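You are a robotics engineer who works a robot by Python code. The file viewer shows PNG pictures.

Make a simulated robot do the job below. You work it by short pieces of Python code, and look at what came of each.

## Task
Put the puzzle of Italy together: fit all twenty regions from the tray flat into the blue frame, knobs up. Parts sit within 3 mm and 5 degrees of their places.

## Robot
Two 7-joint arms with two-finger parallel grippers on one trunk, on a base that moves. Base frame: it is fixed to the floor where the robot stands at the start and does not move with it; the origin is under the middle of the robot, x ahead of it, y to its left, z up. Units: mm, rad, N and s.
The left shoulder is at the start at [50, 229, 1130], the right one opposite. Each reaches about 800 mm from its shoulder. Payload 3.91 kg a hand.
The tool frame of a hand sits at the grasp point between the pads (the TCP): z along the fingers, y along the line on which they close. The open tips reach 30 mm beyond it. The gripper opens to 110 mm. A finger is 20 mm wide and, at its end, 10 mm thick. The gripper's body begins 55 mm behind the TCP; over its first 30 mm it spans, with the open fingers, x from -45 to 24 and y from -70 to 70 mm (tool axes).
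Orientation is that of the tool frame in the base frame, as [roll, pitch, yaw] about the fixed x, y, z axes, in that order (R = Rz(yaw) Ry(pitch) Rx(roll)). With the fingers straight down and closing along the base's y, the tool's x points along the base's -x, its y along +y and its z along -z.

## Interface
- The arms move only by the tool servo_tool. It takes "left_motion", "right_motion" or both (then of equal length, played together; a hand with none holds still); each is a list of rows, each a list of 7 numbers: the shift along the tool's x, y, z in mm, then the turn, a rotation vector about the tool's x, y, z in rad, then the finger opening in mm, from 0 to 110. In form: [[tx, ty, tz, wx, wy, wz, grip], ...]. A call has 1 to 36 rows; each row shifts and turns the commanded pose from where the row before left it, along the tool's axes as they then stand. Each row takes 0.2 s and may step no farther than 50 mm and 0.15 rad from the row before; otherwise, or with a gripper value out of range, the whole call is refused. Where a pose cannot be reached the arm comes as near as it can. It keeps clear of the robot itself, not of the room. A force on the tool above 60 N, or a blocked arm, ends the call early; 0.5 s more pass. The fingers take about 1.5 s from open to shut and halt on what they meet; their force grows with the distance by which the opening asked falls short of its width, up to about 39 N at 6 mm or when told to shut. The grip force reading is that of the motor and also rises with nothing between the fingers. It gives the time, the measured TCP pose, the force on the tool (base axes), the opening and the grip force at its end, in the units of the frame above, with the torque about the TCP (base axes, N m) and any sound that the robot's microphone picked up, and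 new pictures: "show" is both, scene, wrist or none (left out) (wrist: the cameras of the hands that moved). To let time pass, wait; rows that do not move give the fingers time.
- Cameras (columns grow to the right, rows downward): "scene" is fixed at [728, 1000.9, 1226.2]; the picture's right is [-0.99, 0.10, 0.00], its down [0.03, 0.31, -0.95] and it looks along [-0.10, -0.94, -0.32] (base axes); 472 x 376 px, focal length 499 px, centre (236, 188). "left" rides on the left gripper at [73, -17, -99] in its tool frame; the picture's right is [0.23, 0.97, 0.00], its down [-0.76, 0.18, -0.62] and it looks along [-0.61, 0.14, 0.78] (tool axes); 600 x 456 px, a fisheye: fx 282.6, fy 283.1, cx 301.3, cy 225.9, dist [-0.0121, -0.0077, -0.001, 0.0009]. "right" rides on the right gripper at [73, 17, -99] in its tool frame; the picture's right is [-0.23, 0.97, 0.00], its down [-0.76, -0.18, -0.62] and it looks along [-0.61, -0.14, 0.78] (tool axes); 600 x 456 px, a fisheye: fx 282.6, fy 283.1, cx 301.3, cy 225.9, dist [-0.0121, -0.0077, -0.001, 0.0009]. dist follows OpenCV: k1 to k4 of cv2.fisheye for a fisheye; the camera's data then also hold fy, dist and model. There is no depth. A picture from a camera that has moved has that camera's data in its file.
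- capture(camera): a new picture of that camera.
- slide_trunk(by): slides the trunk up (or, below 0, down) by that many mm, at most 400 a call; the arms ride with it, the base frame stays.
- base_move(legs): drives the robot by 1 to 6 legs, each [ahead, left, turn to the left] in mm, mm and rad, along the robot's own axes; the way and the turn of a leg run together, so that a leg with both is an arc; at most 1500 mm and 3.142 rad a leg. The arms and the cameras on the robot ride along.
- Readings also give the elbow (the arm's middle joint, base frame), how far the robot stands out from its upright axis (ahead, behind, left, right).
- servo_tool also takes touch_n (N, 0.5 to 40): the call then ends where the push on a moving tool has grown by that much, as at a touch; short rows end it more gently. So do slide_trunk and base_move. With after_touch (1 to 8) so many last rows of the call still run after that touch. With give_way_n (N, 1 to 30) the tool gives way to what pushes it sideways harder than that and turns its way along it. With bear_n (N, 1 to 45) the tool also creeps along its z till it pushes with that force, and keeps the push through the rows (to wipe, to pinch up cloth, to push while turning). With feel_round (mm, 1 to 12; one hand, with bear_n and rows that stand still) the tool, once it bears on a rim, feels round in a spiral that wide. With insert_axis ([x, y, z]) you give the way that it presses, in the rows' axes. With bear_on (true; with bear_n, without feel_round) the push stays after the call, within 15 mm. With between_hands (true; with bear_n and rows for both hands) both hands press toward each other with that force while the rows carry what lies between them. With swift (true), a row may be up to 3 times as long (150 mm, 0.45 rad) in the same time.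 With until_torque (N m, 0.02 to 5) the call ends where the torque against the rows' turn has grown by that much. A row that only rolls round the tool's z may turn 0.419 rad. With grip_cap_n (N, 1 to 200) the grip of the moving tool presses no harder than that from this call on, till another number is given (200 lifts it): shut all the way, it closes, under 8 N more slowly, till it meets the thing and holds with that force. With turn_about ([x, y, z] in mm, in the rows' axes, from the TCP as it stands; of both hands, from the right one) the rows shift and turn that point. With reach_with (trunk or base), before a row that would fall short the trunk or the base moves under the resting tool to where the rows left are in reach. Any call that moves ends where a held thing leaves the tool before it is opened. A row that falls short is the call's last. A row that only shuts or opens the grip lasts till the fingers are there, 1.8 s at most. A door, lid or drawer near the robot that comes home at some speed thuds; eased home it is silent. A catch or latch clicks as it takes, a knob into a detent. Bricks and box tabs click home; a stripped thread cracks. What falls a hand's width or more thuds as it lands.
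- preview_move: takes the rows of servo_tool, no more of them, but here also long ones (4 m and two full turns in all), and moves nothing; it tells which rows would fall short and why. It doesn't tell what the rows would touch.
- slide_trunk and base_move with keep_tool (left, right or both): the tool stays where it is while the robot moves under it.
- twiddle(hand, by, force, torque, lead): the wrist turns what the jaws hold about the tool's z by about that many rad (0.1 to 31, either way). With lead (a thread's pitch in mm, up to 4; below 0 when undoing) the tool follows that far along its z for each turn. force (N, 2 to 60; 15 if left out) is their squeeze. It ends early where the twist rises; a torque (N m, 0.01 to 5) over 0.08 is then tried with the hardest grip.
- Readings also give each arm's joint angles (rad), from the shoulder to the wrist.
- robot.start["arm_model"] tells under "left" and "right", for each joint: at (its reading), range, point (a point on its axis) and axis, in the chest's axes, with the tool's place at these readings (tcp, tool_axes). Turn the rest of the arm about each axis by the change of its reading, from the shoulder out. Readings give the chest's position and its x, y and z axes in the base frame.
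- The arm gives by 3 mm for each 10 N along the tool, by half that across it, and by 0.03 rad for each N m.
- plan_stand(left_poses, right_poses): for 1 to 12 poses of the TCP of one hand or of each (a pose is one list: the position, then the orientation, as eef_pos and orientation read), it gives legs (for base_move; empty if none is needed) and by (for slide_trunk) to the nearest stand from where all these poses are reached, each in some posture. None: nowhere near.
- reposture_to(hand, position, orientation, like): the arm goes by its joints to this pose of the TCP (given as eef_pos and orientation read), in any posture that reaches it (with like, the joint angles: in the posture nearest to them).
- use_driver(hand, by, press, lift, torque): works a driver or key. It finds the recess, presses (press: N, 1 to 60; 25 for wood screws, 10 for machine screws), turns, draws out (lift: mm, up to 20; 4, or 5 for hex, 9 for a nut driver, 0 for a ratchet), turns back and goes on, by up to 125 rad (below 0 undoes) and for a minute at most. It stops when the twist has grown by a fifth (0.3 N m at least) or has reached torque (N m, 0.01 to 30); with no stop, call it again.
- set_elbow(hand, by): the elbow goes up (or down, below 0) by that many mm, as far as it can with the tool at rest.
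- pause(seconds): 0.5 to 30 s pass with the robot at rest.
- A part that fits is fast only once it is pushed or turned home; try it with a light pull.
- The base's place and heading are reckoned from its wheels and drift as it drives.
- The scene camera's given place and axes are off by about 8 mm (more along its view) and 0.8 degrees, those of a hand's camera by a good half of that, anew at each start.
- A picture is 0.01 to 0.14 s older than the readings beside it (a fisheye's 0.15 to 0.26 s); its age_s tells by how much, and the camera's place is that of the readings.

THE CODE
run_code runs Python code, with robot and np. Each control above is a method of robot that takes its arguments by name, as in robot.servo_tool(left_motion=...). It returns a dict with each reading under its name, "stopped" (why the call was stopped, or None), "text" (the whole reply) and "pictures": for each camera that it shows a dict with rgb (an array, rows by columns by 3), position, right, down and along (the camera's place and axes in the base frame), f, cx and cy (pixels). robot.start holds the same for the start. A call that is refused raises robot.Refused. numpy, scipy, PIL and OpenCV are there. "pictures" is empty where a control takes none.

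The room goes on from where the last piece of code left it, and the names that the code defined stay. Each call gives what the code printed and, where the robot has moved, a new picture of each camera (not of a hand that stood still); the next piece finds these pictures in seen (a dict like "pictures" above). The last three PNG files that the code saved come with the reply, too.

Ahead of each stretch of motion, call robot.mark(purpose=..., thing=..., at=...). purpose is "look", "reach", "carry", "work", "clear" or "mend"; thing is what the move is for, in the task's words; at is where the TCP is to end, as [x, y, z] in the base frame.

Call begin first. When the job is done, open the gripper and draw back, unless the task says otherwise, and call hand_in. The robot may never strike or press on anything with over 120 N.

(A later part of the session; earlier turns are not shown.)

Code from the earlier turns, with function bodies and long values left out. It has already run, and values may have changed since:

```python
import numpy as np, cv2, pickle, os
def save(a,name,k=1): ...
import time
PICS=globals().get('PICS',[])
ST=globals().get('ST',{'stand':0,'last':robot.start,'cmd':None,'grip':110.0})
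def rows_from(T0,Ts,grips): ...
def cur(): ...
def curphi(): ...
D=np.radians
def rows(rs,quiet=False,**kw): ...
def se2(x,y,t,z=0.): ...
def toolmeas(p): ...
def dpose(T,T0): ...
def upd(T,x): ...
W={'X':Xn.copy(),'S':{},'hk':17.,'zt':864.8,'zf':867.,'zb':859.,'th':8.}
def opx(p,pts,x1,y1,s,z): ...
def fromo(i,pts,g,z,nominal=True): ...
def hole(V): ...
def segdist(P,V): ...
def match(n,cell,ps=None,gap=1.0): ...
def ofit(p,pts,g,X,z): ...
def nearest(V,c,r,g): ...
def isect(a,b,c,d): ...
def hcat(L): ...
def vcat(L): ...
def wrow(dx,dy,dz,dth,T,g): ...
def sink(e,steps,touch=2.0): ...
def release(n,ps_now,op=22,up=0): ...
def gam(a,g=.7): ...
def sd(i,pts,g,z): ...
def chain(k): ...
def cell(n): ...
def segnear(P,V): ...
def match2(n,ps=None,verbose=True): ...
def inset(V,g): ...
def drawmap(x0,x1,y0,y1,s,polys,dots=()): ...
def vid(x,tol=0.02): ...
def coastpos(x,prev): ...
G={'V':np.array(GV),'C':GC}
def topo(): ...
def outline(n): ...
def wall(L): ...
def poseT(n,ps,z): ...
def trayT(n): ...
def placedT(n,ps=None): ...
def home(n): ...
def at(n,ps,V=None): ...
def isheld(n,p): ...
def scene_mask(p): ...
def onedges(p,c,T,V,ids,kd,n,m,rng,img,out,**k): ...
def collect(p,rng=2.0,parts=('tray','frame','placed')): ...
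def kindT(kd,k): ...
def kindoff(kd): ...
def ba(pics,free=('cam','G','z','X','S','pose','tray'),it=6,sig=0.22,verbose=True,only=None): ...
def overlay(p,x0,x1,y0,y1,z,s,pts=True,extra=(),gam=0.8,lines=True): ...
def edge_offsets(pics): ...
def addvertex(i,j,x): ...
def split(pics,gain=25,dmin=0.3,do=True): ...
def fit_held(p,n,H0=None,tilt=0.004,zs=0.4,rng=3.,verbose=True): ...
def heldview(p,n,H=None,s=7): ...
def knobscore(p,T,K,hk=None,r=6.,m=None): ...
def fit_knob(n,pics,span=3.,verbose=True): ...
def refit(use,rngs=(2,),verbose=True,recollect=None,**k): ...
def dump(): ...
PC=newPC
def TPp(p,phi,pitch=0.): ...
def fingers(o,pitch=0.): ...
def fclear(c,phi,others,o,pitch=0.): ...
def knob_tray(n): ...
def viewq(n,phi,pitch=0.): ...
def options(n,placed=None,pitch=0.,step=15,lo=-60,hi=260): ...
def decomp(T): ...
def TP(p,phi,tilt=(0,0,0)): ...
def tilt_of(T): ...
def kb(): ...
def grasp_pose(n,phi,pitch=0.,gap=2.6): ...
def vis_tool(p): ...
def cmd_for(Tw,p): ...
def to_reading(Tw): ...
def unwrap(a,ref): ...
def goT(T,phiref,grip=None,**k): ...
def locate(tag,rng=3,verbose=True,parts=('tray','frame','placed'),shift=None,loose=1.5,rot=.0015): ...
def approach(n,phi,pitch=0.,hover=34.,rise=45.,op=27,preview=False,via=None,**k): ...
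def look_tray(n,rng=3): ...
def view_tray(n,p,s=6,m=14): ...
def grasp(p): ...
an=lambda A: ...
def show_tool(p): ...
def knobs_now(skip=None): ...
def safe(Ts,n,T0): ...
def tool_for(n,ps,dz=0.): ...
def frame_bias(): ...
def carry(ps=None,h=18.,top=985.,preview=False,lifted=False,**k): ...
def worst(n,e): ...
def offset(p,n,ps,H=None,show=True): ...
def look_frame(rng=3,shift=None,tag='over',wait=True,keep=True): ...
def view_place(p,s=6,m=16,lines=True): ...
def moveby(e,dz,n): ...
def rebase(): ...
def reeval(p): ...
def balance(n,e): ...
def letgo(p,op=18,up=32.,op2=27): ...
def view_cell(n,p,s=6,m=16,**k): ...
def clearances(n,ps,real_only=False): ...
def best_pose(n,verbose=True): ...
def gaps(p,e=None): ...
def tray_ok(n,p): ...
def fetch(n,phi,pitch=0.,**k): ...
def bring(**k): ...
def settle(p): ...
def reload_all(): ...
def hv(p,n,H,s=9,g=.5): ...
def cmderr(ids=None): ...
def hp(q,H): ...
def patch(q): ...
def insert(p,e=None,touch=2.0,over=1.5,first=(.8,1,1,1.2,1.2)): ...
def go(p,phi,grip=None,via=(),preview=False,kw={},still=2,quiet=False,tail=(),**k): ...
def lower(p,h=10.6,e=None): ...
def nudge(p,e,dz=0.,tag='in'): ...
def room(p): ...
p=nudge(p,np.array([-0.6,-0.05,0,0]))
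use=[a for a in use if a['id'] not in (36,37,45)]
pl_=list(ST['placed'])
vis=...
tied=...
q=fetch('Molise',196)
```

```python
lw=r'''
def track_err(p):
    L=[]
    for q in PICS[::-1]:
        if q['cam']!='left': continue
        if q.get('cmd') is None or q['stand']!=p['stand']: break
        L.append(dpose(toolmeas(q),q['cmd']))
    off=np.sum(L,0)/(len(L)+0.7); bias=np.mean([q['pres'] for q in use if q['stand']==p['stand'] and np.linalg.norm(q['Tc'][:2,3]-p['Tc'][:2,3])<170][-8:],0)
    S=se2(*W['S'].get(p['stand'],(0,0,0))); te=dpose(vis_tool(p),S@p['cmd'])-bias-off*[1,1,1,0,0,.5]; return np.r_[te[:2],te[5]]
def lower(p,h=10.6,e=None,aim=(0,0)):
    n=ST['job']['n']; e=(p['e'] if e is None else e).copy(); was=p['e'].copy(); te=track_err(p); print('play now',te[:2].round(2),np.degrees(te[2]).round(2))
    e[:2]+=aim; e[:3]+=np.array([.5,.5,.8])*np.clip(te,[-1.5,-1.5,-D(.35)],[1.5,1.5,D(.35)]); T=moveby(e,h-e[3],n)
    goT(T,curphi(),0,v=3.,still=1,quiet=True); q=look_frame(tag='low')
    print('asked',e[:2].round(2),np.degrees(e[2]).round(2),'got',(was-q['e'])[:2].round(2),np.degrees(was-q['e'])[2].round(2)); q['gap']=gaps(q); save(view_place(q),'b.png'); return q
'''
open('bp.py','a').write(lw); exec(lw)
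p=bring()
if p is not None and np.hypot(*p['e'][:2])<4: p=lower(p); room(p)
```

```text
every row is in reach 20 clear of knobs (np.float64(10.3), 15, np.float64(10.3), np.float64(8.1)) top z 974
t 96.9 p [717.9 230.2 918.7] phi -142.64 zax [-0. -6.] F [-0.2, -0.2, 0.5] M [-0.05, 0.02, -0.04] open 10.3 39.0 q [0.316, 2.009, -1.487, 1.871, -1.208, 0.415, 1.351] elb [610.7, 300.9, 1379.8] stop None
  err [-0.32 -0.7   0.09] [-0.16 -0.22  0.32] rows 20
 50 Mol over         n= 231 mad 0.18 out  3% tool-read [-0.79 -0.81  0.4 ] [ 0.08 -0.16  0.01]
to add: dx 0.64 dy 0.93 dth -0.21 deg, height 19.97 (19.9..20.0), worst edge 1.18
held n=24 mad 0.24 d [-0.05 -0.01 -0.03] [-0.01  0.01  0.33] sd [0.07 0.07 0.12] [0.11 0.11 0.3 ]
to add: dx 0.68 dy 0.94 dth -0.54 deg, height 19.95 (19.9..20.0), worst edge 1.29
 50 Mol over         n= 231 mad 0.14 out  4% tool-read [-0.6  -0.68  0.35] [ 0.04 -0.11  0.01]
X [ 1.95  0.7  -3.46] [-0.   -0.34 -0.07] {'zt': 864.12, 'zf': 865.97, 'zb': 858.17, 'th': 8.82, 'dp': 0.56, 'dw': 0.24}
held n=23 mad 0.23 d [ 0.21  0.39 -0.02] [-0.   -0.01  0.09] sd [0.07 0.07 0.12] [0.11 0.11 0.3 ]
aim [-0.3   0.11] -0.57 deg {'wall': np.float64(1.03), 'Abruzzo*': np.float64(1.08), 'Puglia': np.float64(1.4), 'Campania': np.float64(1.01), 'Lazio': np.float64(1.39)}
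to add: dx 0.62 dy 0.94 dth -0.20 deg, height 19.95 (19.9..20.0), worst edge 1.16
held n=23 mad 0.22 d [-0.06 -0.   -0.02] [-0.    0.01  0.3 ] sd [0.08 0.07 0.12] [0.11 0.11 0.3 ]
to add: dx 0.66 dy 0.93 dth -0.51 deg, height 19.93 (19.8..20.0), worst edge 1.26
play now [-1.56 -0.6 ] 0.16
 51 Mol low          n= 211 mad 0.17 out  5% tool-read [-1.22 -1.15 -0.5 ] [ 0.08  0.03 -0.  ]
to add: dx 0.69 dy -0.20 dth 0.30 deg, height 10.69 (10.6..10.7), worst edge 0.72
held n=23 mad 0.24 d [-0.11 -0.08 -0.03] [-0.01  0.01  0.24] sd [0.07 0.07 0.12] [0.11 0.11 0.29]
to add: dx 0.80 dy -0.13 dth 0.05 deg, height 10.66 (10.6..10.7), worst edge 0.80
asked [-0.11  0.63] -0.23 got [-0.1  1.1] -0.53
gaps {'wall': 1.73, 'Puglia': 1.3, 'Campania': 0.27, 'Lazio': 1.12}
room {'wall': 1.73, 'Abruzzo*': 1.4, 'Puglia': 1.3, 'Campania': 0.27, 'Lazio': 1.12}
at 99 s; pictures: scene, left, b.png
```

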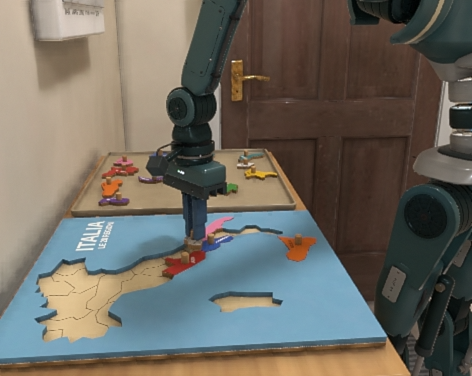

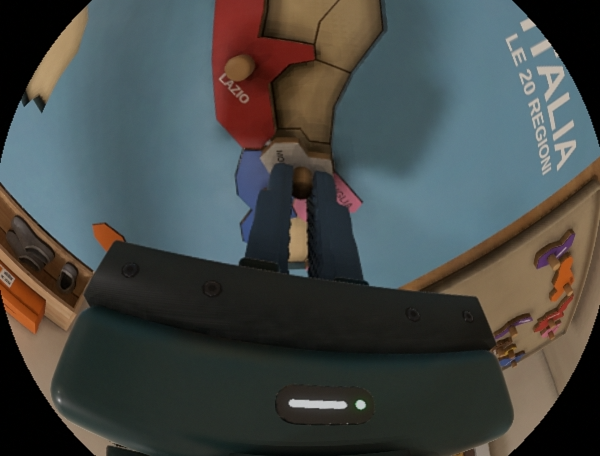

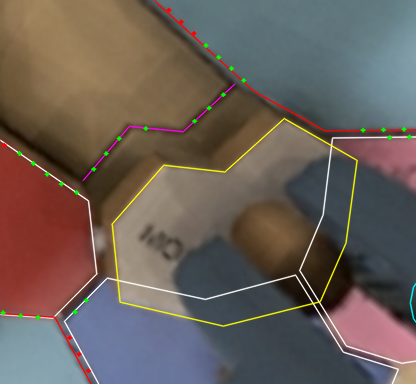

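```python
e=p['e'].copy(); e[:3]=[0.7,-0.05,0]
p=insert(p,e,first=(.4,.8,1,1,1.2)); room(p); save(hcat([view_place(p,lines=False,s=8),view_place(p,s=8)]),'a.png')
```

```text
t 101.9 p [718.9 231.1 898.7] phi -143.33 zax [-1. -5.] F [-0.2, 0.3, -0.3] M [0.01, 0.02, -0.02] open 10.3 39.0 q [0.295, 1.951, -1.497, 1.831, -1.227, 0.382, 1.356] elb [617.8, 297.2, 1364.7] stop stopped in row 11 (left hand): the force on the tool changed by as much as was asked; the commanded pose now lies on the row's line, as far along as the tool got
 52 Mol in           n= 192 mad 0.25 out  3% tool-read [-1.19 -0.91  0.91] [ 0.06 -0.06 -0.03]
to add: dx 0.16 dy -0.63 dth 0.27 deg, height 0.16 (0.1..0.2), worst edge 0.68
held n=22 mad 0.27 d [-0.44 -0.48 -0.81] [-0.28 -0.03 -0.08] sd [0.14 0.13 0.37] [0.55 0.52 0.37]
to add: dx 0.61 dy -0.16 dth 0.35 deg, height -0.64 (-0.8..-0.5), worst edge 0.63
gaps {'wall': 1.51, 'Puglia': 1.65, 'Campania': 0.59, 'Lazio': 0.91}
room {'wall': 1.51, 'Abruzzo*': 0.96, 'Puglia': 1.65, 'Campania': 0.59, 'Lazio': 0.91}
at 102 s; pictures: scene, left, a.png
```

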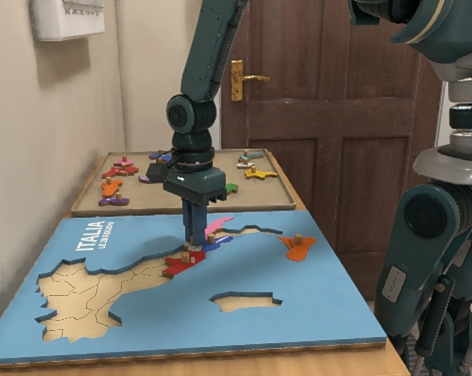

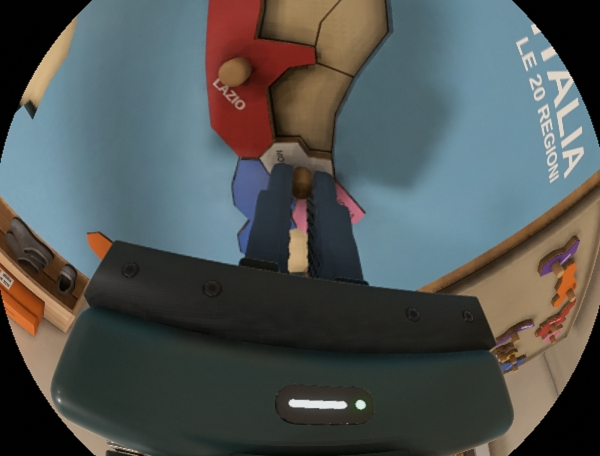

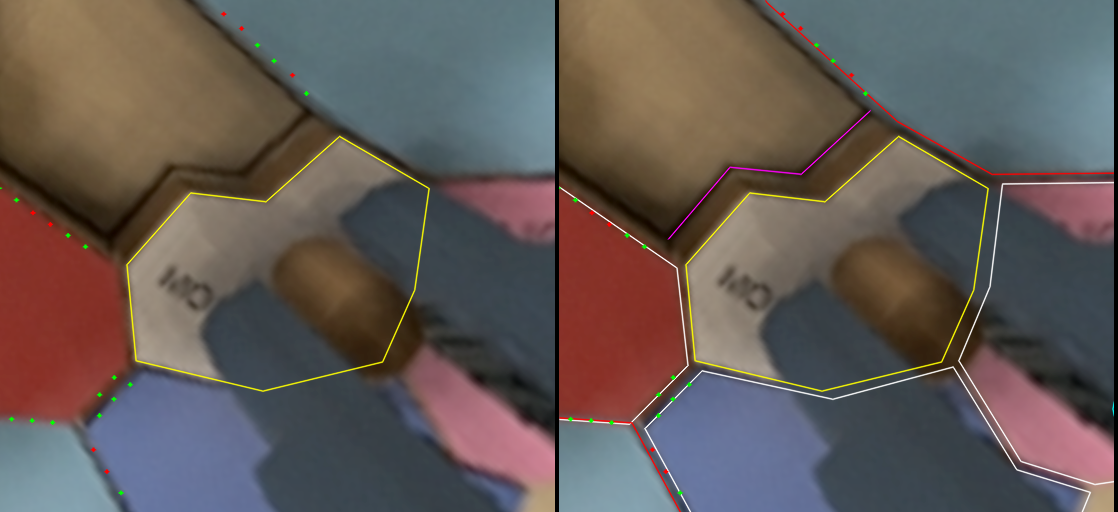

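```python
q=letgo(p); refit(use,(2,),recollect=use[-4:],verbose=4,it=4); save(hcat([view_cell('Molise',q,lines=False,pts=False,m=40),view_cell('Molise',q,m=40)]),'b.png')
print({n:((PC[n]['pose']-home(n))[:2].round(2),np.degrees(PC[n]['pose'][2]).round(2)) for n in ST['placed']})
q=fetch('Abruzzo',165)
if q is not None:
    refit(use,(2,),recollect=use[-4:],verbose=1,it=4); split(use); rebase()
```

```text
53 Mol left         n= 265 mad 0.15 out  2% tool-read [-0.64 -0.29  0.3 ] [ 0.01 -0.08  0.04]
Molise lies off by [-0.79  0.37] -0.80 deg worst edge 0.93 pts 21 None
 50 Mol over         n= 232 mad 0.13 out  4% tool-read [-0.5  -0.73  0.33] [ 0.01 -0.1   0.01]
 51 Mol low          n= 212 mad 0.13 out  4% tool-read [-1.13 -1.21 -0.53] [ 0.06  0.05 -0.01]
 52 Mol in           n= 192 mad 0.20 out  3% tool-read [-1.11 -0.98  0.88] [ 0.04 -0.05 -0.04]
 53 Mol left         n= 266 mad 0.12 out  1% tool-read [-0.55 -0.34  0.26] [-0.02 -0.06  0.03]
X [ 1.82  0.74 -3.38] [ 0.   -0.33 -0.06] {'zt': 864.12, 'zf': 865.98, 'zb': 858.19, 'th': 8.79, 'dp': 0.57, 'dw': 0.24}
{'Sicilia': (array([-0.26,  0.41]), np.float64(0.03)), 'Puglia': (array([-0.1 , -0.35]), np.float64(0.1)), 'Campania': (array([-0.24, -0.6 ]), np.float64(0.23)), 'Lazio': (array([-0.48,  0.4 ]), np.float64(-0.06)), 'Molise': (array([-0.79,  0.37]), np.float64(-0.81))}
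every row is in reach 17
t 108.4 p [ 672.8 -238.5  927.6] phi 165.22 zax [-0. -1.] F [0.8, -0.1, 0.0] M [0.01, -0.02, 0.02] open 27.2 0.0 q [0.785, 0.691, -0.784, 1.372, -2.18, 1.642, 1.213] elb [628.4, 60.2, 1106.0] stop None
  err [-0.46 -1.29  0.95] [-0.03  0.01  0.22] rows 17
 54 Abr over         n= 200 mad 0.15 out  2% tool-read [0.42 1.59 0.06] [ 0.01 -0.01  0.03]
Abruzzo knob moved [-0.16  0.73] pics [54]
tray pose moved [0.08 0.01] -0.02 knob [-0.41  0.56] pts 30
to go [ -0.85  -0.44 -30.6 ] [ 0.01  0.01 -0.17]
tray fit 30 good 0.97
t 110.8 p [ 672.9 -238.6  897.1] phi 165.22 zax [-0. -1.] F [-0.7, -0.3, -0.1] M [0.0, 0.01, 0.02] open 27.2 0.1 q [0.756, 0.668, -0.805, 1.318, -2.204, 1.574, 1.196] elb [623.2, 57.5, 1097.0] stop None
  err [ 0.48 -0.95  1.05] [-0.05 -0.    0.39] rows 8
t 112.0 p [ 673.  -238.5  897.2] phi 165.22 zax [-0. -1.] F [0.2, -0.1, 0.0] M [0.02, 0.0, -0.01] open 10.6 38.5 q [0.756, 0.668, -0.805, 1.318, -2.204, 1.574, 1.196] elb [623.2, 57.5, 1097.0] stop None
 55 Abr grip         n= 132 mad 0.17 out  3% tool-read [-0.86  1.4  -0.02] [ 0.02  0.04 -0.02]
held n=33 mad 0.15 d [-0.07 -0.1   0.03] [ 0.    0.01 -0.33] sd [0.1  0.08 0.21] [0.17 0.17 0.27]
knob in tool [0.59 0.2  0.76]
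 55 Abr grip         n= 132 mad 0.11 out  2% tool-read [-0.74  1.36 -0.01] [ 0.    0.02 -0.01]
X [ 1.79  0.67 -3.39] [-0.   -0.33 -0.09] {'zt': 864.12, 'zf': 865.98, 'zb': 858.19, 'th': 8.79, 'dp': 0.57, 'dw': 0.25}
held n=33 mad 0.15 d [ 0.01 -0.05  0.01] [-0.    0.   -0.37] sd [0.08 0.07 0.11] [0.11 0.11 0.26]
at 112 s; pictures: scene, left, b.png, a.png
```

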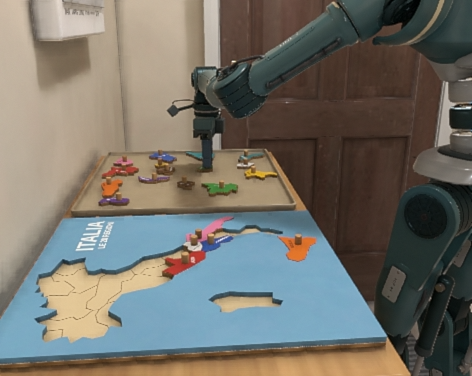

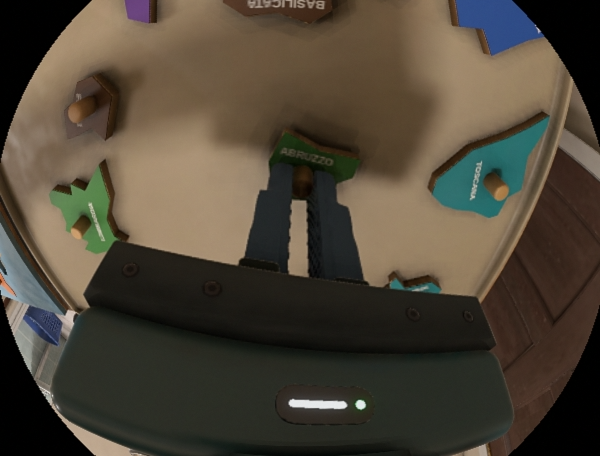

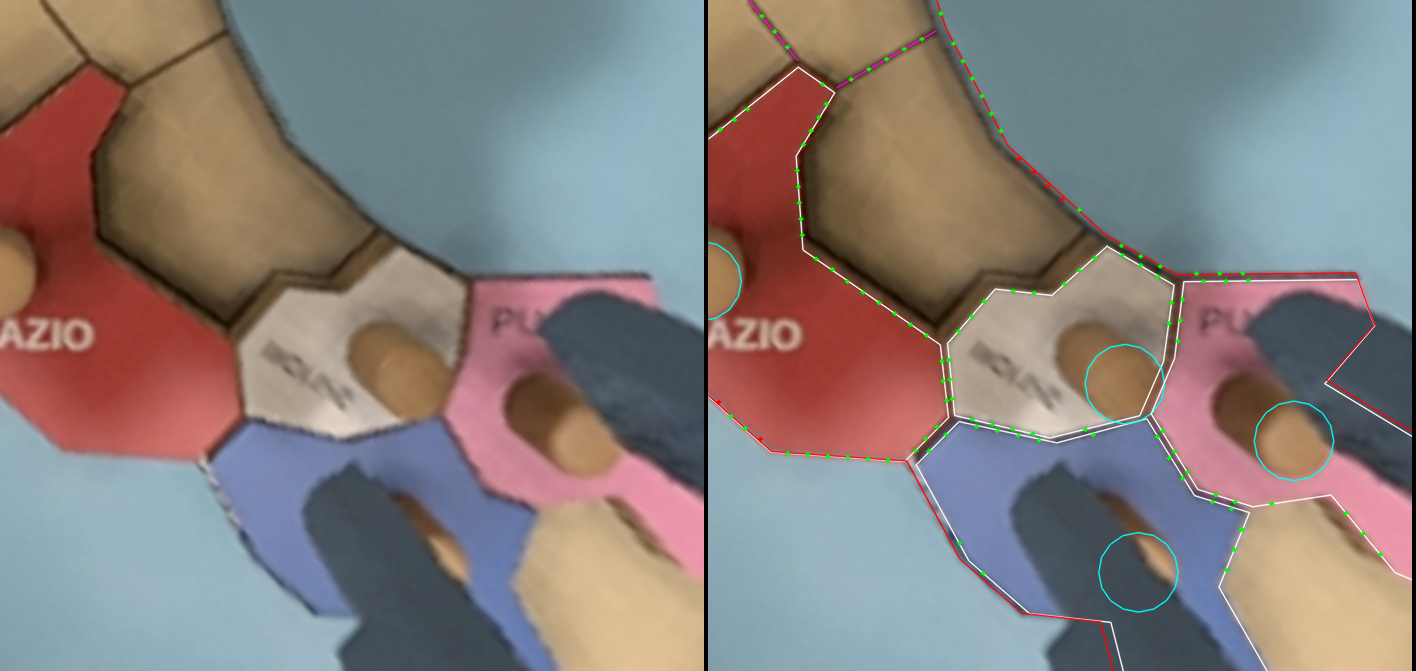

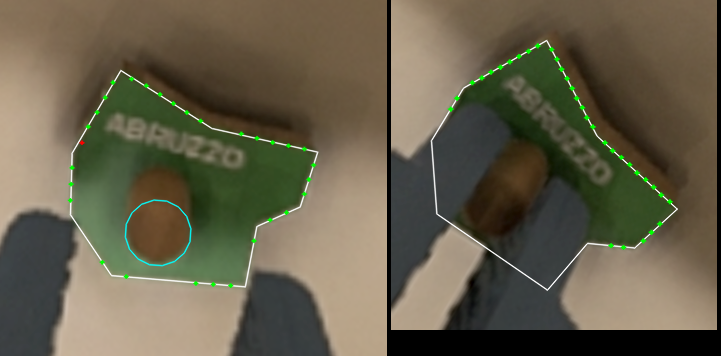

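```python
p=bring()
if p is not None and np.hypot(*p['e'][:2])<4: p=lower(p); room(p)
```

```text
every row is in reach 19 clear of knobs (np.float64(8.7), 15, np.float64(8.7), np.float64(-4.1)) top z 974
t 115.9 p [744.7 265.  919.8] phi 136.05 zax [0. 2.] F [-0.2, 0.3, -0.7] M [0.02, 0.0, 0.01] open 10.6 39.0 q [0.45, 1.995, -1.611, 1.724, -1.038, 0.485, -0.321] elb [599.3, 312.2, 1372.6] stop None
  err [-1.88 -0.75  0.71] [0.14 0.02 0.37] rows 19
 56 Abr over         n= 418 mad 0.12 out  0% tool-read [-0.43 -0.36  0.12] [ 0.03  0.03 -0.11]
to add: dx 0.41 dy 0.03 dth -0.31 deg, height 19.74 (19.7..19.8), worst edge 0.38
held n=31 mad 0.22 d [ 0.05 -0.04  0.01] [-0.    0.01 -0.1 ] sd [0.07 0.06 0.11] [0.11 0.11 0.23]
to add: dx 0.37 dy 0.07 dth -0.21 deg, height 19.75 (19.7..19.8), worst edge 0.36
 56 Abr over         n= 418 mad 0.11 out  0% tool-read [-0.42 -0.35  0.11] [ 0.03  0.03 -0.1 ]
X [ 1.81  0.67 -3.4 ] [-0.   -0.34 -0.08] {'zt': 864.12, 'zf': 865.98, 'zb': 858.19, 'th': 8.8, 'dp': 0.57, 'dw': 0.25}
held n=33 mad 0.15 d [ 0.   -0.05  0.01] [-0.    0.   -0.37] sd [0.08 0.07 0.11] [0.11 0.11 0.26]
aim [-0.4   0.28] -0.06 deg {'wall': np.float64(1.22), 'Marche*': np.float64(1.33), 'Molise': np.float64(1.12), 'Lazio': np.float64(1.17)}
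to add: dx 0.41 dy 0.03 dth -0.30 deg, height 19.73 (19.7..19.8), worst edge 0.38
held n=31 mad 0.20 d [ 0.05 -0.04  0.01] [ 0.    0.01 -0.11] sd [0.07 0.06 0.11] [0.11 0.11 0.23]
to add: dx 0.36 dy 0.07 dth -0.19 deg, height 19.74 (19.7..19.8), worst edge 0.36
play now [-0.55  0.13] 0.23
 57 Abr low          n= 405 mad 0.11 out  0% tool-read [-0.33 -0.53  0.57] [ 0.06  0.04 -0.08]
to add: dx 0.03 dy 0.12 dth -0.31 deg, height 10.93 (10.9..11.0), worst edge 0.20
held n=31 mad 0.23 d [-0.03  0.04  0.04] [-0.02  0.01 -0.13] sd [0.08 0.07 0.12] [0.11 0.11 0.26]
to add: dx 0.07 dy 0.07 dth -0.17 deg, height 10.97 (10.9..11.0), worst edge 0.15
asked [0.11 0.11] -0.06 got [ 0.34 -0.05] -0.0
gaps {'wall': 1.19, 'Molise': 0.94, 'Lazio': 1.26}
room {'wall': 1.19, 'Marche*': 1.38, 'Molise': 0.94, 'Lazio': 1.26}
at 118 s; pictures: scene, left, b.png
```

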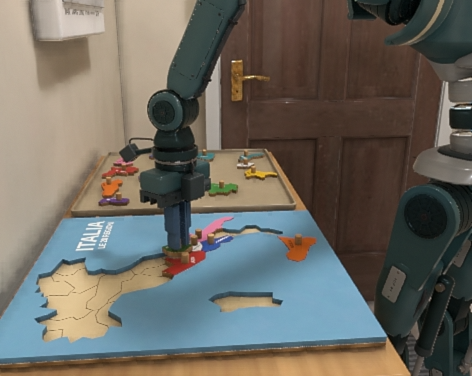

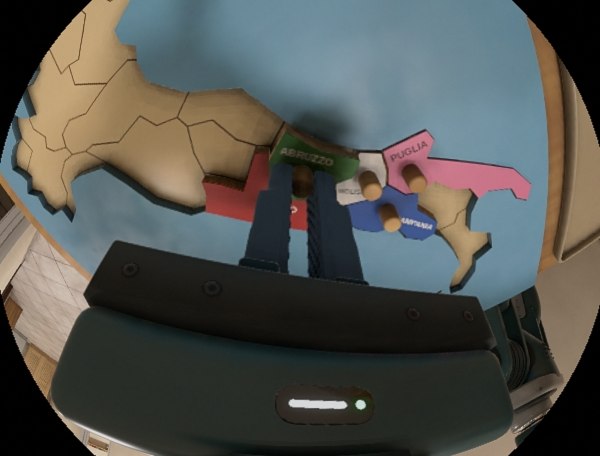

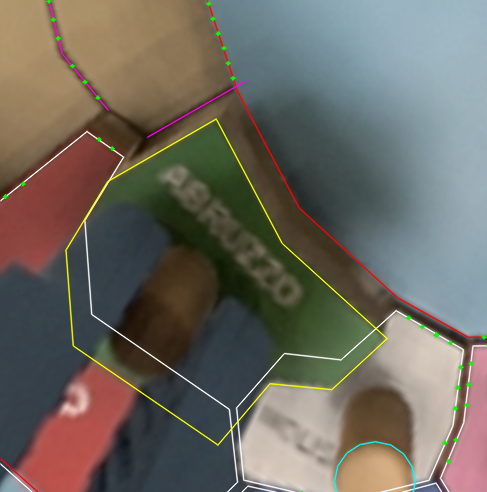

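```python
fin=r'''
def seated(p): return p['e1'][3]<0.9
def finish(p,shift=(0,0,0),first=(.6,1,1,1.2,1.2)):
    e=p['e'].copy(); e[:3]=shift; q=insert(p,e,first=first); room(q); save(hcat([view_place(q,lines=False),view_place(q)]),'a.png'); print('SEATED' if seated(q) else 'NOT SEATED'); return q
def done(p,**k):
    n=ST['job']['n']; q=letgo(p,**k); refit(use,(2,),recollect=use[-3:],verbose=1,it=4); save(hcat([view_cell(n,q,lines=False,pts=False,m=30,s=5),view_cell(n,q,m=30,s=5)]),'b.png')
    print({k[:3]:(*(PC[k]['pose']-home(k))[:2].round(1).tolist(),round(float(np.degrees(PC[k]['pose'][2])),1)) for k in ST['placed']}); return q
def get(n,phi,pitch=0.,**k):
    q=fetch(n,phi,pitch,**k)
    if q is not None: refit(use,(2,),recollect=use[-3:],verbose=1,it=4); split(use); rebase()
    return q
'''
open('bp.py','a').write(fin); exec(fin)
p=finish(p)
if seated(p): q=done(p)
```

```text
t 121.0 p [746.5 265.3 900.2] phi 136.05 zax [2. 0.] F [0.3, -0.3, -0.6] M [0.0, -0.04, -0.01] open 10.6 39.0 q [0.443, 1.941, -1.634, 1.686, -1.037, 0.45, -0.321] elb [613.9, 311.9, 1354.4] stop stopped in row 11 (left hand): the force on the tool changed by as much as was asked; the commanded pose now lies on the row's line, as far along as the tool got
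 58 Abr in           n= 403 mad 0.11 out  0% tool-read [-0.35 -0.11  0.29] [-0.03 -0.03 -0.07]
to add: dx -0.22 dy -0.47 dth -0.31 deg, height 0.15 (0.1..0.2), worst edge 0.55
held n=17 mad 0.38 d [-0.16  0.72  0.62] [-0.25  0.66 -1.78] sd [0.17 0.22 0.47] [0.53 0.52 0.48]
to add: dx 0.06 dy -1.21 dth 1.47 deg, height 0.80 (0.5..1.0), worst edge 1.53
gaps {'wall': 1.7, 'Molise': 1.11, 'Lazio': 0.35}
room {'wall': 1.7, 'Marche*': 0.82, 'Molise': 1.11, 'Lazio': 0.35}
SEATED
 59 Abr left         n= 461 mad 0.11 out  0% tool-read [-0.19 -0.78  0.8 ] [ 0.02  0.05 -0.08]
Abruzzo lies off by [-0.27  0.7 ] 0.18 deg worst edge 0.81 pts 22 None
 59 Abr left         n= 462 mad 0.10 out  0% tool-read [-0.15 -0.74  0.76] [ 0.02  0.05 -0.07]
X [ 1.83  0.7  -3.43] [-0.   -0.34 -0.06] {'zt': 864.12, 'zf': 865.97, 'zb': 858.17, 'th': 8.82, 'dp': 0.57, 'dw': 0.26}
{'Sic': (-0.2, 0.4, 0.0), 'Pug': (-0.1, -0.3, 0.1), 'Cam': (-0.2, -0.6, 0.3), 'Laz': (-0.5, 0.4, -0.0), 'Mol': (-0.9, 0.4, -1.2), 'Abr': (-0.3, 0.7, 0.5)}
at 124 s; pictures: scene, left, a.png, b.png
```

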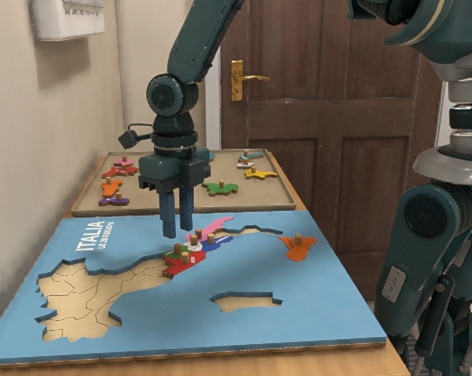

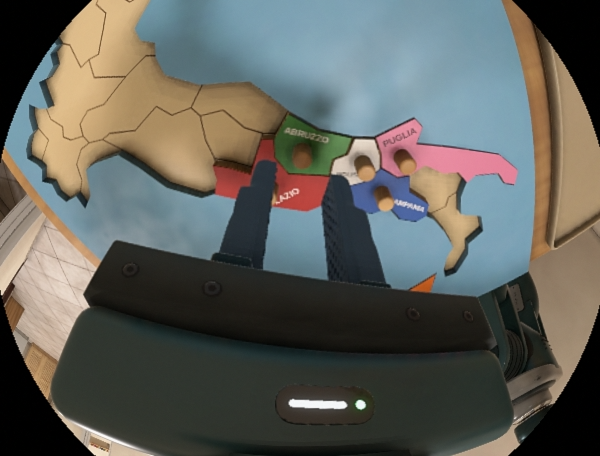

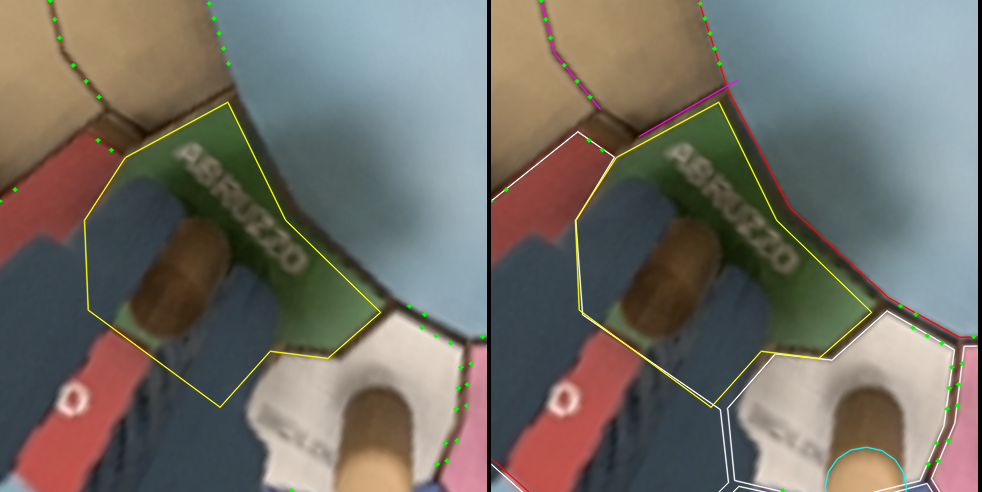

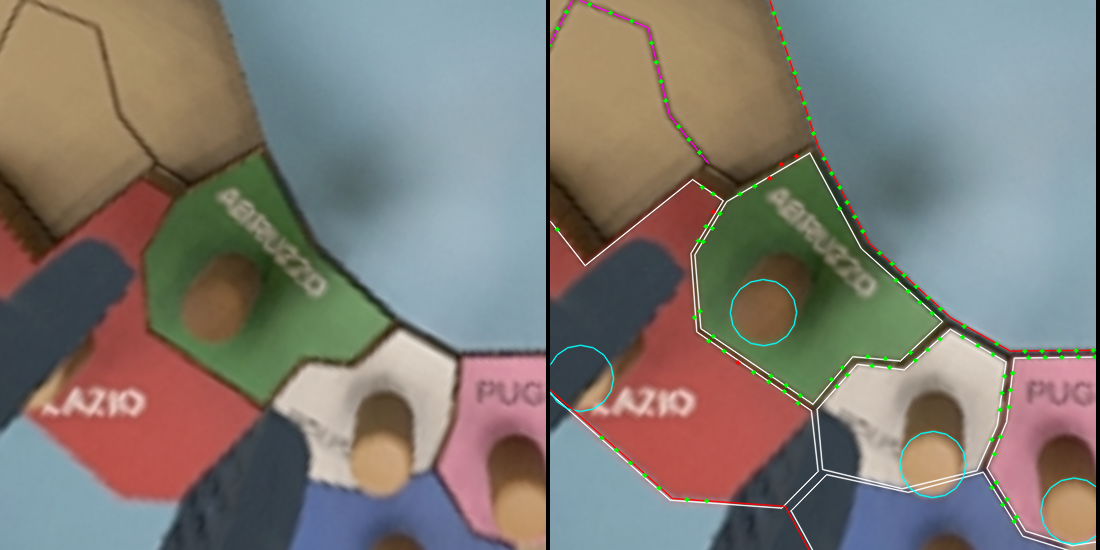

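```python
lg=open('lg.py').read().replace("p['e2'][:3]","p['e1'][:3]"); open('lg.py','w').write(lg)
fx=r'''
def reeval(p,loose=False):
    J=ST['job']; n=J['n']; e1=offset(p,n,J['ps'],show=loose)
    try: H2=fit_held(p,n,**(dict(zs=.5,tilt=.01) if loose else dict(zs=.12,tilt=.002)))
    except Exception as ex: print('held fit failed',ex); H2=PC[n]['H']
    e2=offset(p,n,J['ps'],H2,show=False); p['H']=H2; p['e1']=e1; p['e2']=e2
    if loose: p['e']=e1+J.get('de',0)
    else:
        J.setdefault('des',{})[p['id']]=e2-e1; L=list(J['des'].values()); J['de']=np.sum(L,0)/(len(L)+1); e=p['e']=e1+J['de']
        print('to add: dx %.2f dy %.2f dth %.2f deg, height %.2f, worst edge %.2f'%(e[0],e[1],np.degrees(e[2]),e[3],worst(n,e)))
'''
open('bp.py','a').write(fx); reload_all()
q=get('Marche',70)
```

```text
every row is in reach 15
t 127.1 p [870.9 -10.4 928.5] phi 69.93 zax [-0.  1.] F [0.0, 0.2, -0.3] M [0.02, 0.0, -0.01] open 27.4 0.1 q [0.656, 1.227, -0.806, 1.121, -1.766, 1.349, -1.065] elb [664.9, 196.7, 1190.4] stop None
  err [-1.51 -0.73  2.  ] [ 0.07  0.01 -0.07] rows 15
 60 Mar over         n= 168 mad 0.12 out  1% tool-read [-0.36  0.15 -0.16] [ 0.04 -0.01 -0.1 ]
Marche knob moved [ 0.66 -0.62] pics [60]
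tray pose moved [0.1  0.11] 0.6 knob [ 0.16 -0.77] pts 30
to go [  2.76  -0.65 -31.65] [-0.08 -0.05  0.09]
tray fit 30 good 1.00
t 129.5 p [873.2 -10.6 896.3] phi 69.93 zax [-0.  1.] F [-0.2, 0.3, -0.6] M [0.01, -0.03, -0.01] open 27.4 0.0 q [0.644, 1.162, -0.822, 1.026, -1.785, 1.293, -1.105] elb [661.9, 182.6, 1171.5] stop None
  err [-1.97 -0.28  1.45] [ 0.15  0.06 -0.15] rows 8
t 130.7 p [873.2 -10.6 896.3] phi 69.93 zax [-0.  1.] F [0.0, -0.4, -0.3] M [0.01, 0.04, 0.0] open 10.4 39.8 q [0.644, 1.162, -0.822, 1.026, -1.785, 1.293, -1.105] elb [660.1, 186.9, 1172.4] stop None
 61 Mar grip         n= 116 mad 0.08 out  1% tool-read [-1.37  0.    0.34] [-0.06 -0.01 -0.01]
held n=38 mad 0.16 d [ 0.11 -0.1  -0.05] [-0.06 -0.05  0.44] sd [0.08 0.11 0.21] [0.16 0.17 0.19]
knob in tool [-0.29  0.22 -0.95]
 61 Mar grip         n= 116 mad 0.07 out  1% tool-read [-1.28  0.01  0.26] [-0.04 -0.   -0.01]
X [ 1.83  0.73 -3.42] [-0.   -0.34 -0.08] {'zt': 864.12, 'zf': 865.96, 'zb': 858.17, 'th': 8.83, 'dp': 0.57, 'dw': 0.25}
held n=38 mad 0.16 d [ 0.11 -0.08 -0.02] [-0.03 -0.02  0.55] sd [0.08 0.07 0.11] [0.11 0.11 0.17]
at 131 s; pictures: scene, left, a.png
```

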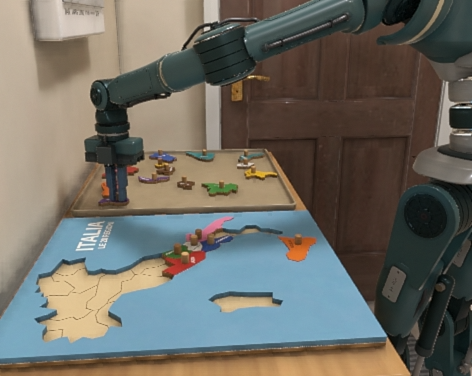

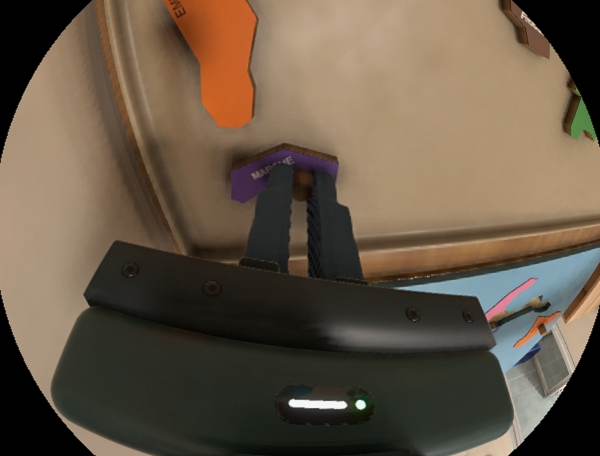

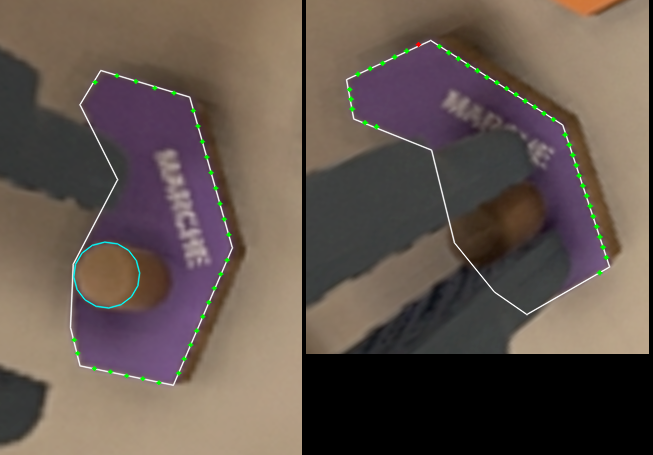

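```python
p=bring()
if p is not None and np.hypot(*p['e'][:2])<4: p=lower(p); room(p)
```

```text
every row is in reach 15 clear of knobs (np.float64(14.6), 10, np.float64(14.6), np.float64(13.0)) top z 974
t 134.1 p [784.7 278.1 918.5] phi 110.96 zax [-2. -3.] F [-0.3, 0.1, -0.1] M [0.01, 0.01, -0.01] open 10.4 39.0 q [0.483, 1.925, -1.613, 1.527, -0.892, 0.583, -0.934] elb [611.7, 312.0, 1352.5] stop None
  err [-1.33 -0.16  1.69] [-0.21  0.04 -0.05] rows 15
 62 Mar over         n= 467 mad 0.15 out  0% tool-read [-0.18 -0.28 -0.42] [ 0.02 -0.02 -0.01]
held n=30 mad 0.10 d [ 0.19 -0.23 -0.  ] [0.   0.   0.03] sd [0.07 0.07 0.11] [0.11 0.11 0.18]
to add: dx 0.59 dy 0.04 dth 0.06 deg, height 19.13, worst edge 0.55
<string>:90: RuntimeWarning: invalid value encountered in divide
<string>:90: RuntimeWarning: divide by zero encountered in divide
<string>:103: RuntimeWarning: invalid value encountered in subtract
<string>:105: RuntimeWarning: invalid value encountered in matmul
<string>:107: RuntimeWarning: invalid value encountered in add
<string>:108: RuntimeWarning: invalid value encountered in add
<string>:112: RuntimeWarning: invalid value encountered in add
Traceback (most recent call last):
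  File "code78", line 2, in <module>
    p=bring()
ValueError: array must not contain infs or NaNs
at 135 s; pictures: scene, left
```

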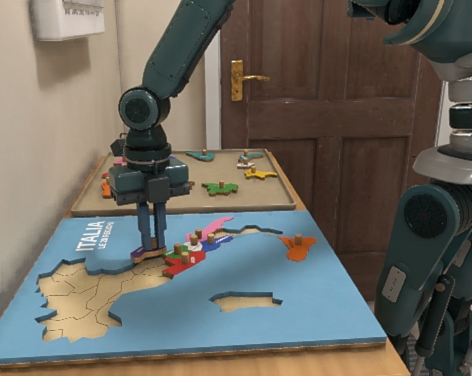

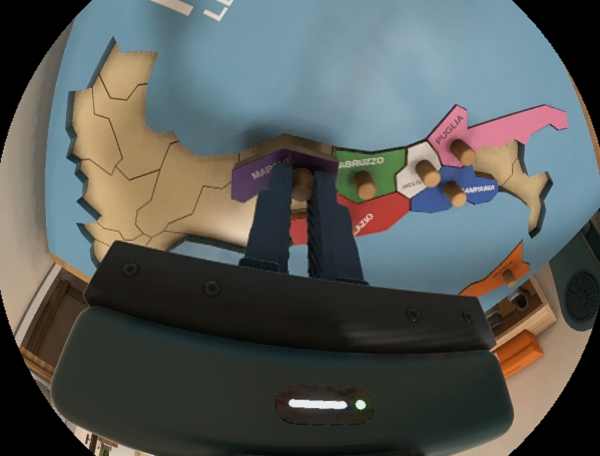

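```python
L_=open('tied.py').read().split('\n'); print(L_[89][:260]); print(np.isfinite(G['V']).all(),[q['id'] for q in use if not np.isfinite(q['Tc']).all()],W['X'].round(2).tolist())
print(type(sig) if 'sig' in globals() else None)
for q in use:
    for o in q['obs']:
        if o[2]==o[3] or not np.all(np.isfinite(o[4:])): print(q['id'],o)
el=sorted((np.linalg.norm(G['V'][a]-G['V'][b]),n,a,b) for (a,b),n in G['E'].items())[:8]; print(el)
print([(q['id'],q.get('sig')) for q in use if 'sig' in q and min(q['sig'])<=0])
```

```text
g={}
True [] [[0.23, -0.76, -0.61, 74.95], [0.97, 0.18, 0.14, -15.85], [0.0, -0.63, 0.78, -102.49], [0.0, 0.0, 0.0, 1.0]]
None
[(np.float64(1.2710574864626038e-13), 'Lombardia', 44, 45), (np.float64(6.208640622791439), 'Friuli', 67, 61), (np.float64(7.035493429622836), 'Emilia', 15, 26), (np.float64(7.035493429622836), 'Liguria', 26, 15), (np.float64(8.33346528122934), 'Lazio', 88, 84), (np.float64(8.33346528122934), 'Marche', 84, 88), (np.float64(8.431140982744283), 'Basilicata', 129, 130), (np.float64(8.431140982744283), 'Calabria', 130, 129)]
[]
at 135 s; pictures: none, as the robot has not moved
```

```python
c=G['C']['Lombardia']; print([(i,G['V'][i].round(1).tolist(),G['V0'][i].round(1).tolist()) for i in c if abs(i-44)<4 or np.linalg.norm(G['V'][i]-G['V'][44])<20])
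print([n for n,cc in G['C'].items() if 44 in cc or 45 in cc], 'largest drift',sorted([(round(float(np.linalg.norm(G['V'][i]-G['V0'][i])),1),i) for i in range(len(G['V']))])[-10:])
save(hcat([view_tray('Lombardia',PICS[32],s=6),view_tray('Lombardia',PICS[9],s=6)]),'a.png'); save(overlay(PICS[62],840,960,250,480,W['zf'],6),'b.png')
```

```text
[(21, [913.2, 418.8], [913.3, 418.1]), (20, [900.0, 422.9], [900.4, 422.7]), (41, [923.5, 376.9], [922.9, 375.9]), (42, [923.3, 391.3], [923.3, 391.5]), (43, [929.6, 400.2], [929.6, 400.1]), (44, [903.7, 408.7], [904.1, 408.1]), (45, [903.7, 408.7], [908.2, 414.9])]
['Lombardia'] largest drift [(2.0, 164), (2.0, 172), (2.1, 156), (2.3, 26), (2.6, 158), (2.7, 114), (2.8, 102), (3.3, 157), (4.4, 67), (7.6, 45)]
at 135 s; pictures: a.png, b.png
```

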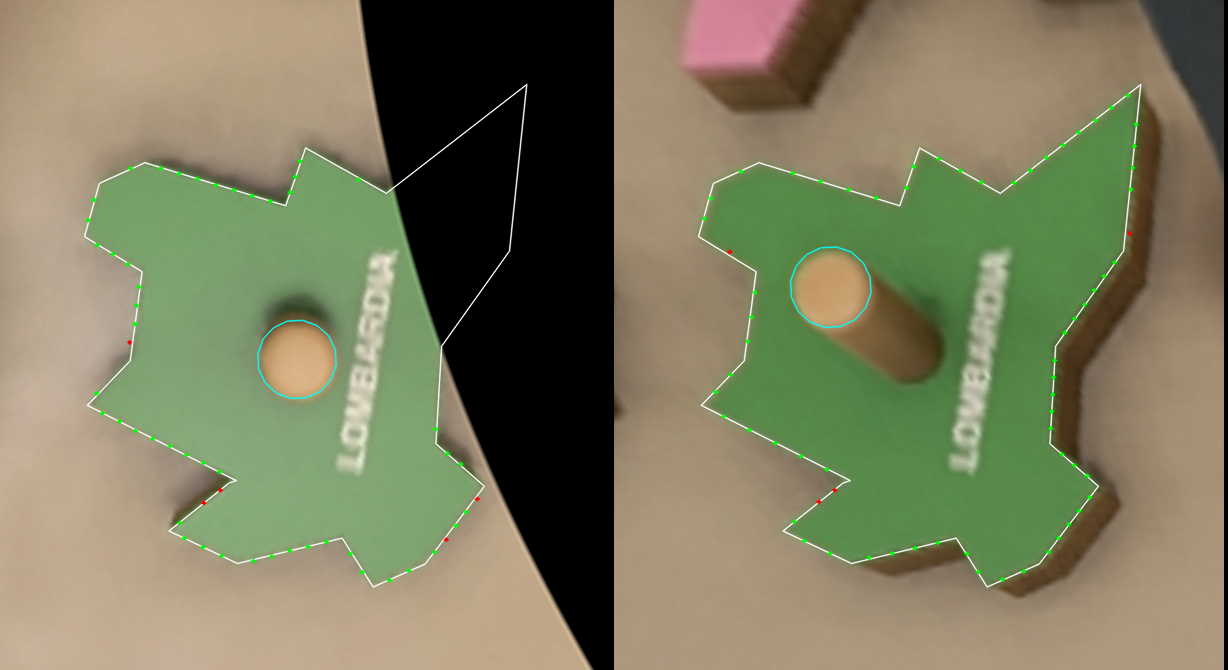

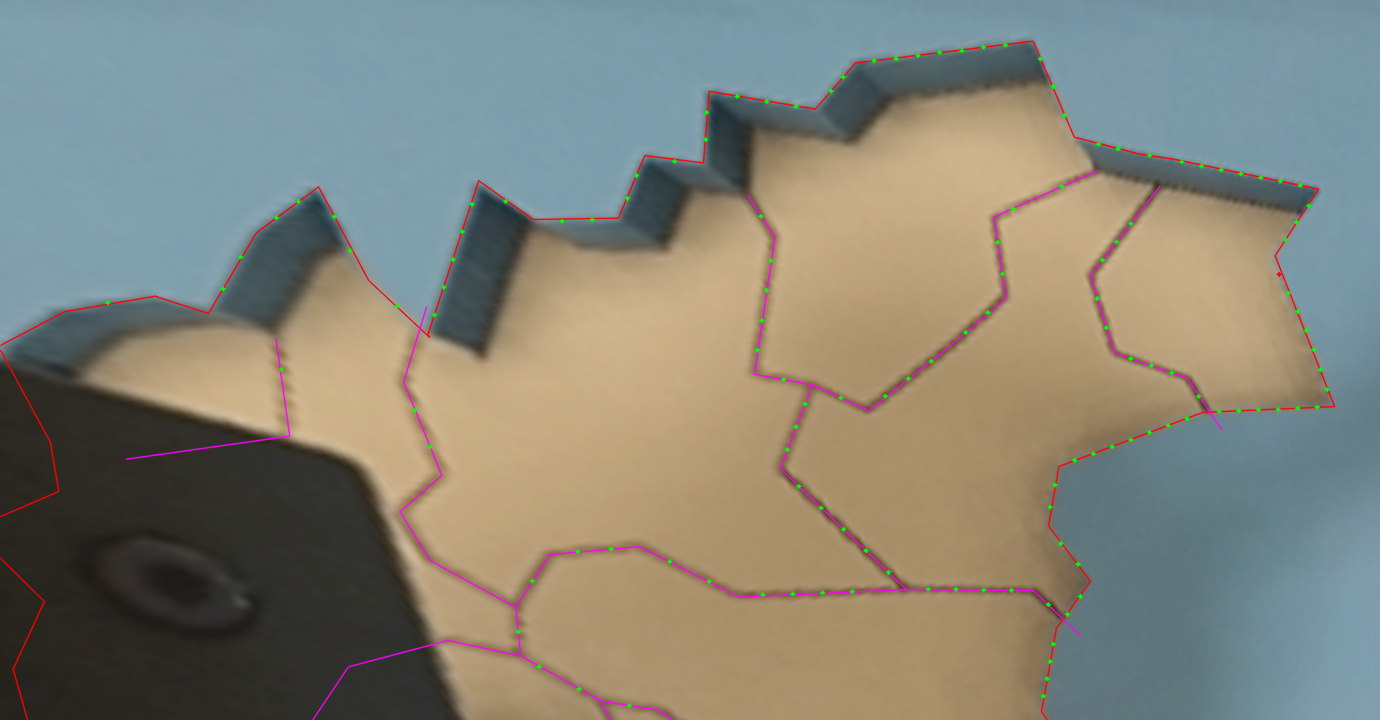

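```python
def dropvertex(i):
    for c in G['C'].values():
        if i in c: c.remove(i)
    G['V'][i]=G['V0'][i]; topo()
print([n for n,cc in G['C'].items() if 67 in cc])
dropvertex(45); dropvertex(67)
t0=time.time(); refit(use,(2,),verbose=1,it=4); print(time.time()-t0); split(use)
p=PICS[62]; p=settle(p); p=lower(p); room(p)
```

```text
['Friuli']
 62 Mar over         n= 467 mad 0.12 out  0% tool-read [ 0.   -0.09 -0.42] [ 0.03 -0.01 -0.01]
X [ 1.85  0.6  -3.58] [-0.   -0.34 -0.06] {'zt': 864.11, 'zf': 865.95, 'zb': 858.16, 'th': 8.84, 'dp': 0.58, 'dw': 0.24}
24.825616359710693
split Friuli None [906.6 263.3] dev -0.82 gain 30 n 39
 62 Mar over         n= 468 mad 0.12 out  0% tool-read [ 0.02 -0.08 -0.42] [ 0.03 -0.01 -0.01]
X [ 1.86  0.59 -3.6 ] [-0.   -0.34 -0.06] {'zt': 864.11, 'zf': 865.95, 'zb': 858.16, 'th': 8.84, 'dp': 0.58, 'dw': 0.24}
held n=38 mad 0.16 d [ 0.1  -0.09 -0.02] [-0.03 -0.02  0.54] sd [0.08 0.07 0.11] [0.11 0.11 0.17]
aim [-0.07  0.24] -0.01 deg {'wall': np.float64(0.99), 'Umbria*': np.float64(0.91), 'Toscana*': np.float64(0.92), 'Abruzzo': np.float64(0.94), 'Lazio': np.float64(1.59), 'Emilia*': np.float64(1.11)}
held n=30 mad 0.09 d [ 0.19 -0.23 -0.  ] [-0.    0.    0.04] sd [0.07 0.07 0.11] [0.11 0.11 0.18]
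to add: dx 0.60 dy 0.04 dth 0.06 deg, height 19.15, worst edge 0.56
play now [0.5  0.34] 0.01
 63 Mar low          n= 441 mad 0.12 out  0% tool-read [-0.04 -0.8  -0.44] [-0.   -0.07 -0.03]
held n=37 mad 0.28 d [ 0.1  -0.13 -0.01] [-0.01 -0.04  0.08] sd [0.08 0.08 0.11] [0.11 0.11 0.2 ]
to add: dx 0.19 dy -0.57 dth 0.05 deg, height 10.14, worst edge 0.62
asked [0.85 0.21] 0.07 got [0.41 0.62] 0.01
gaps {'wall': 1.44, 'Abruzzo': 1.06, 'Lazio': 1.09}
room {'wall': 1.44, 'Umbria*': 0.31, 'Toscana*': 0.34, 'Abruzzo': 1.06, 'Lazio': 1.09, 'Emilia*': 1.03}
at 136 s; pictures: scene, left, b.png
```

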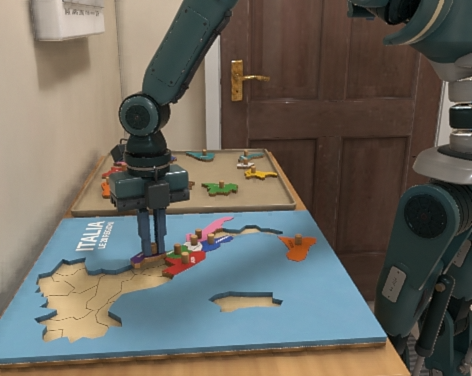

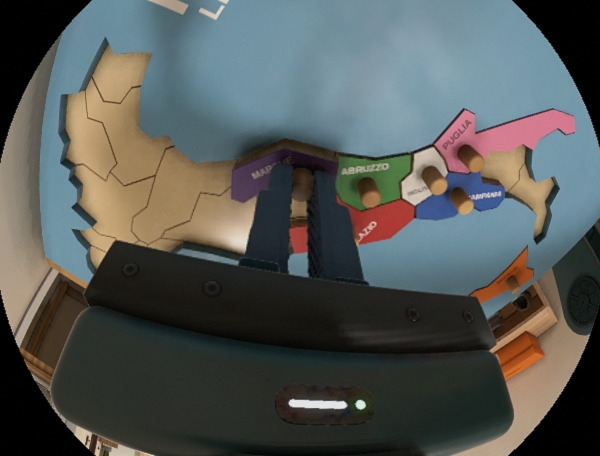

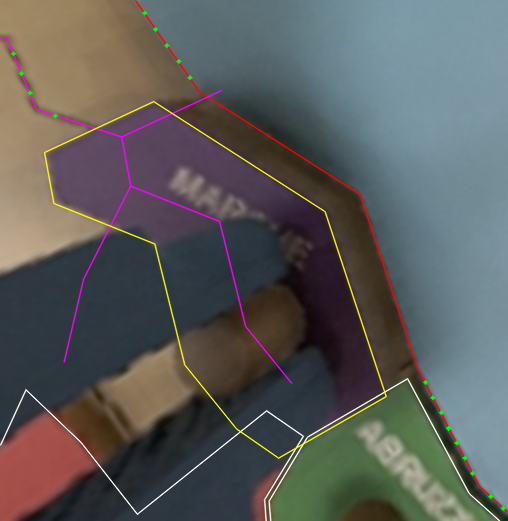

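```python
ins=r'''
def insert(p,e=None,touch=2.0,over=1.5,first=(.8,1,1,1.2,1.2),late=(0,0,0)):
    n=ST['job']['n']; e=(p['e'] if e is None else e).copy(); T0=cur(); tot=p['e'][3]+over; steps=list(first); rest=tot-sum(steps)-3; k=max(0,int(np.ceil(rest/1.7-.2))); steps+=[rest/max(k,1)]*k+[1,1,1]
    z0=max(0,p['e'][3]-7.); Ts=[moveby(e+np.r_[late,0]*np.clip((z-z0)/3.,0,1),-z,n) for z in np.cumsum(steps)]; r=rows(rows_from(T0,Ts,[0]*len(Ts)),touch_n=touch)
    q=look_frame(tag='in'); gaps(q); return q
def finish(p,shift=(0,0,0),first=(.6,1,1,1.2,1.2),late=(0,0,0)):
    e=p['e'].copy(); e[:3]=shift; q=insert(p,e,first=first,late=late); room(q); save(hcat([view_place(q,lines=False),view_place(q)]),'a.png'); print('SEATED' if seated(q) else 'NOT SEATED'); return q
'''
open('bp.py','a').write(ins); exec(ins)
p=finish(p,shift=(0.15,-0.5,0),late=(0.1,-0.5,0))
```

```text
t 139.2 p [786.2 277.5 898.5] phi 110.90 zax [-2. -3.] F [0.4, 0.4, -0.2] M [0.01, 0.0, 0.02] open 10.4 39.1 q [0.483, 1.871, -1.639, 1.487, -0.878, 0.555, -0.946] elb [619.4, 308.2, 1338.7] stop stopped in row 10 (left hand): the force on the tool changed by as much as was asked; the commanded pose now lies on the row's line, as far along as the tool got
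 64 Mar in           n= 443 mad 0.13 out  0% tool-read [-0.13 -0.08  0.16] [ 0.   -0.04  0.02]
to add: dx -0.40 dy 0.16 dth 0.09 deg, height 0.09 (-0.0..0.1), worst edge 0.49
held n=36 mad 0.24 d [ 0.79 -1.39  0.63] [1.19 0.55 0.41] sd [0.11 0.22 0.44] [0.42 0.44 0.29]
gaps {'wall': 0.4, 'Abruzzo': 1.22, 'Lazio': 2.14}
room {'wall': 0.4, 'Umbria*': 1.3, 'Toscana*': 1.31, 'Abruzzo': 1.22, 'Lazio': 2.14, 'Emilia*': 0.76}
SEATED
at 140 s; pictures: scene, left, a.png
```

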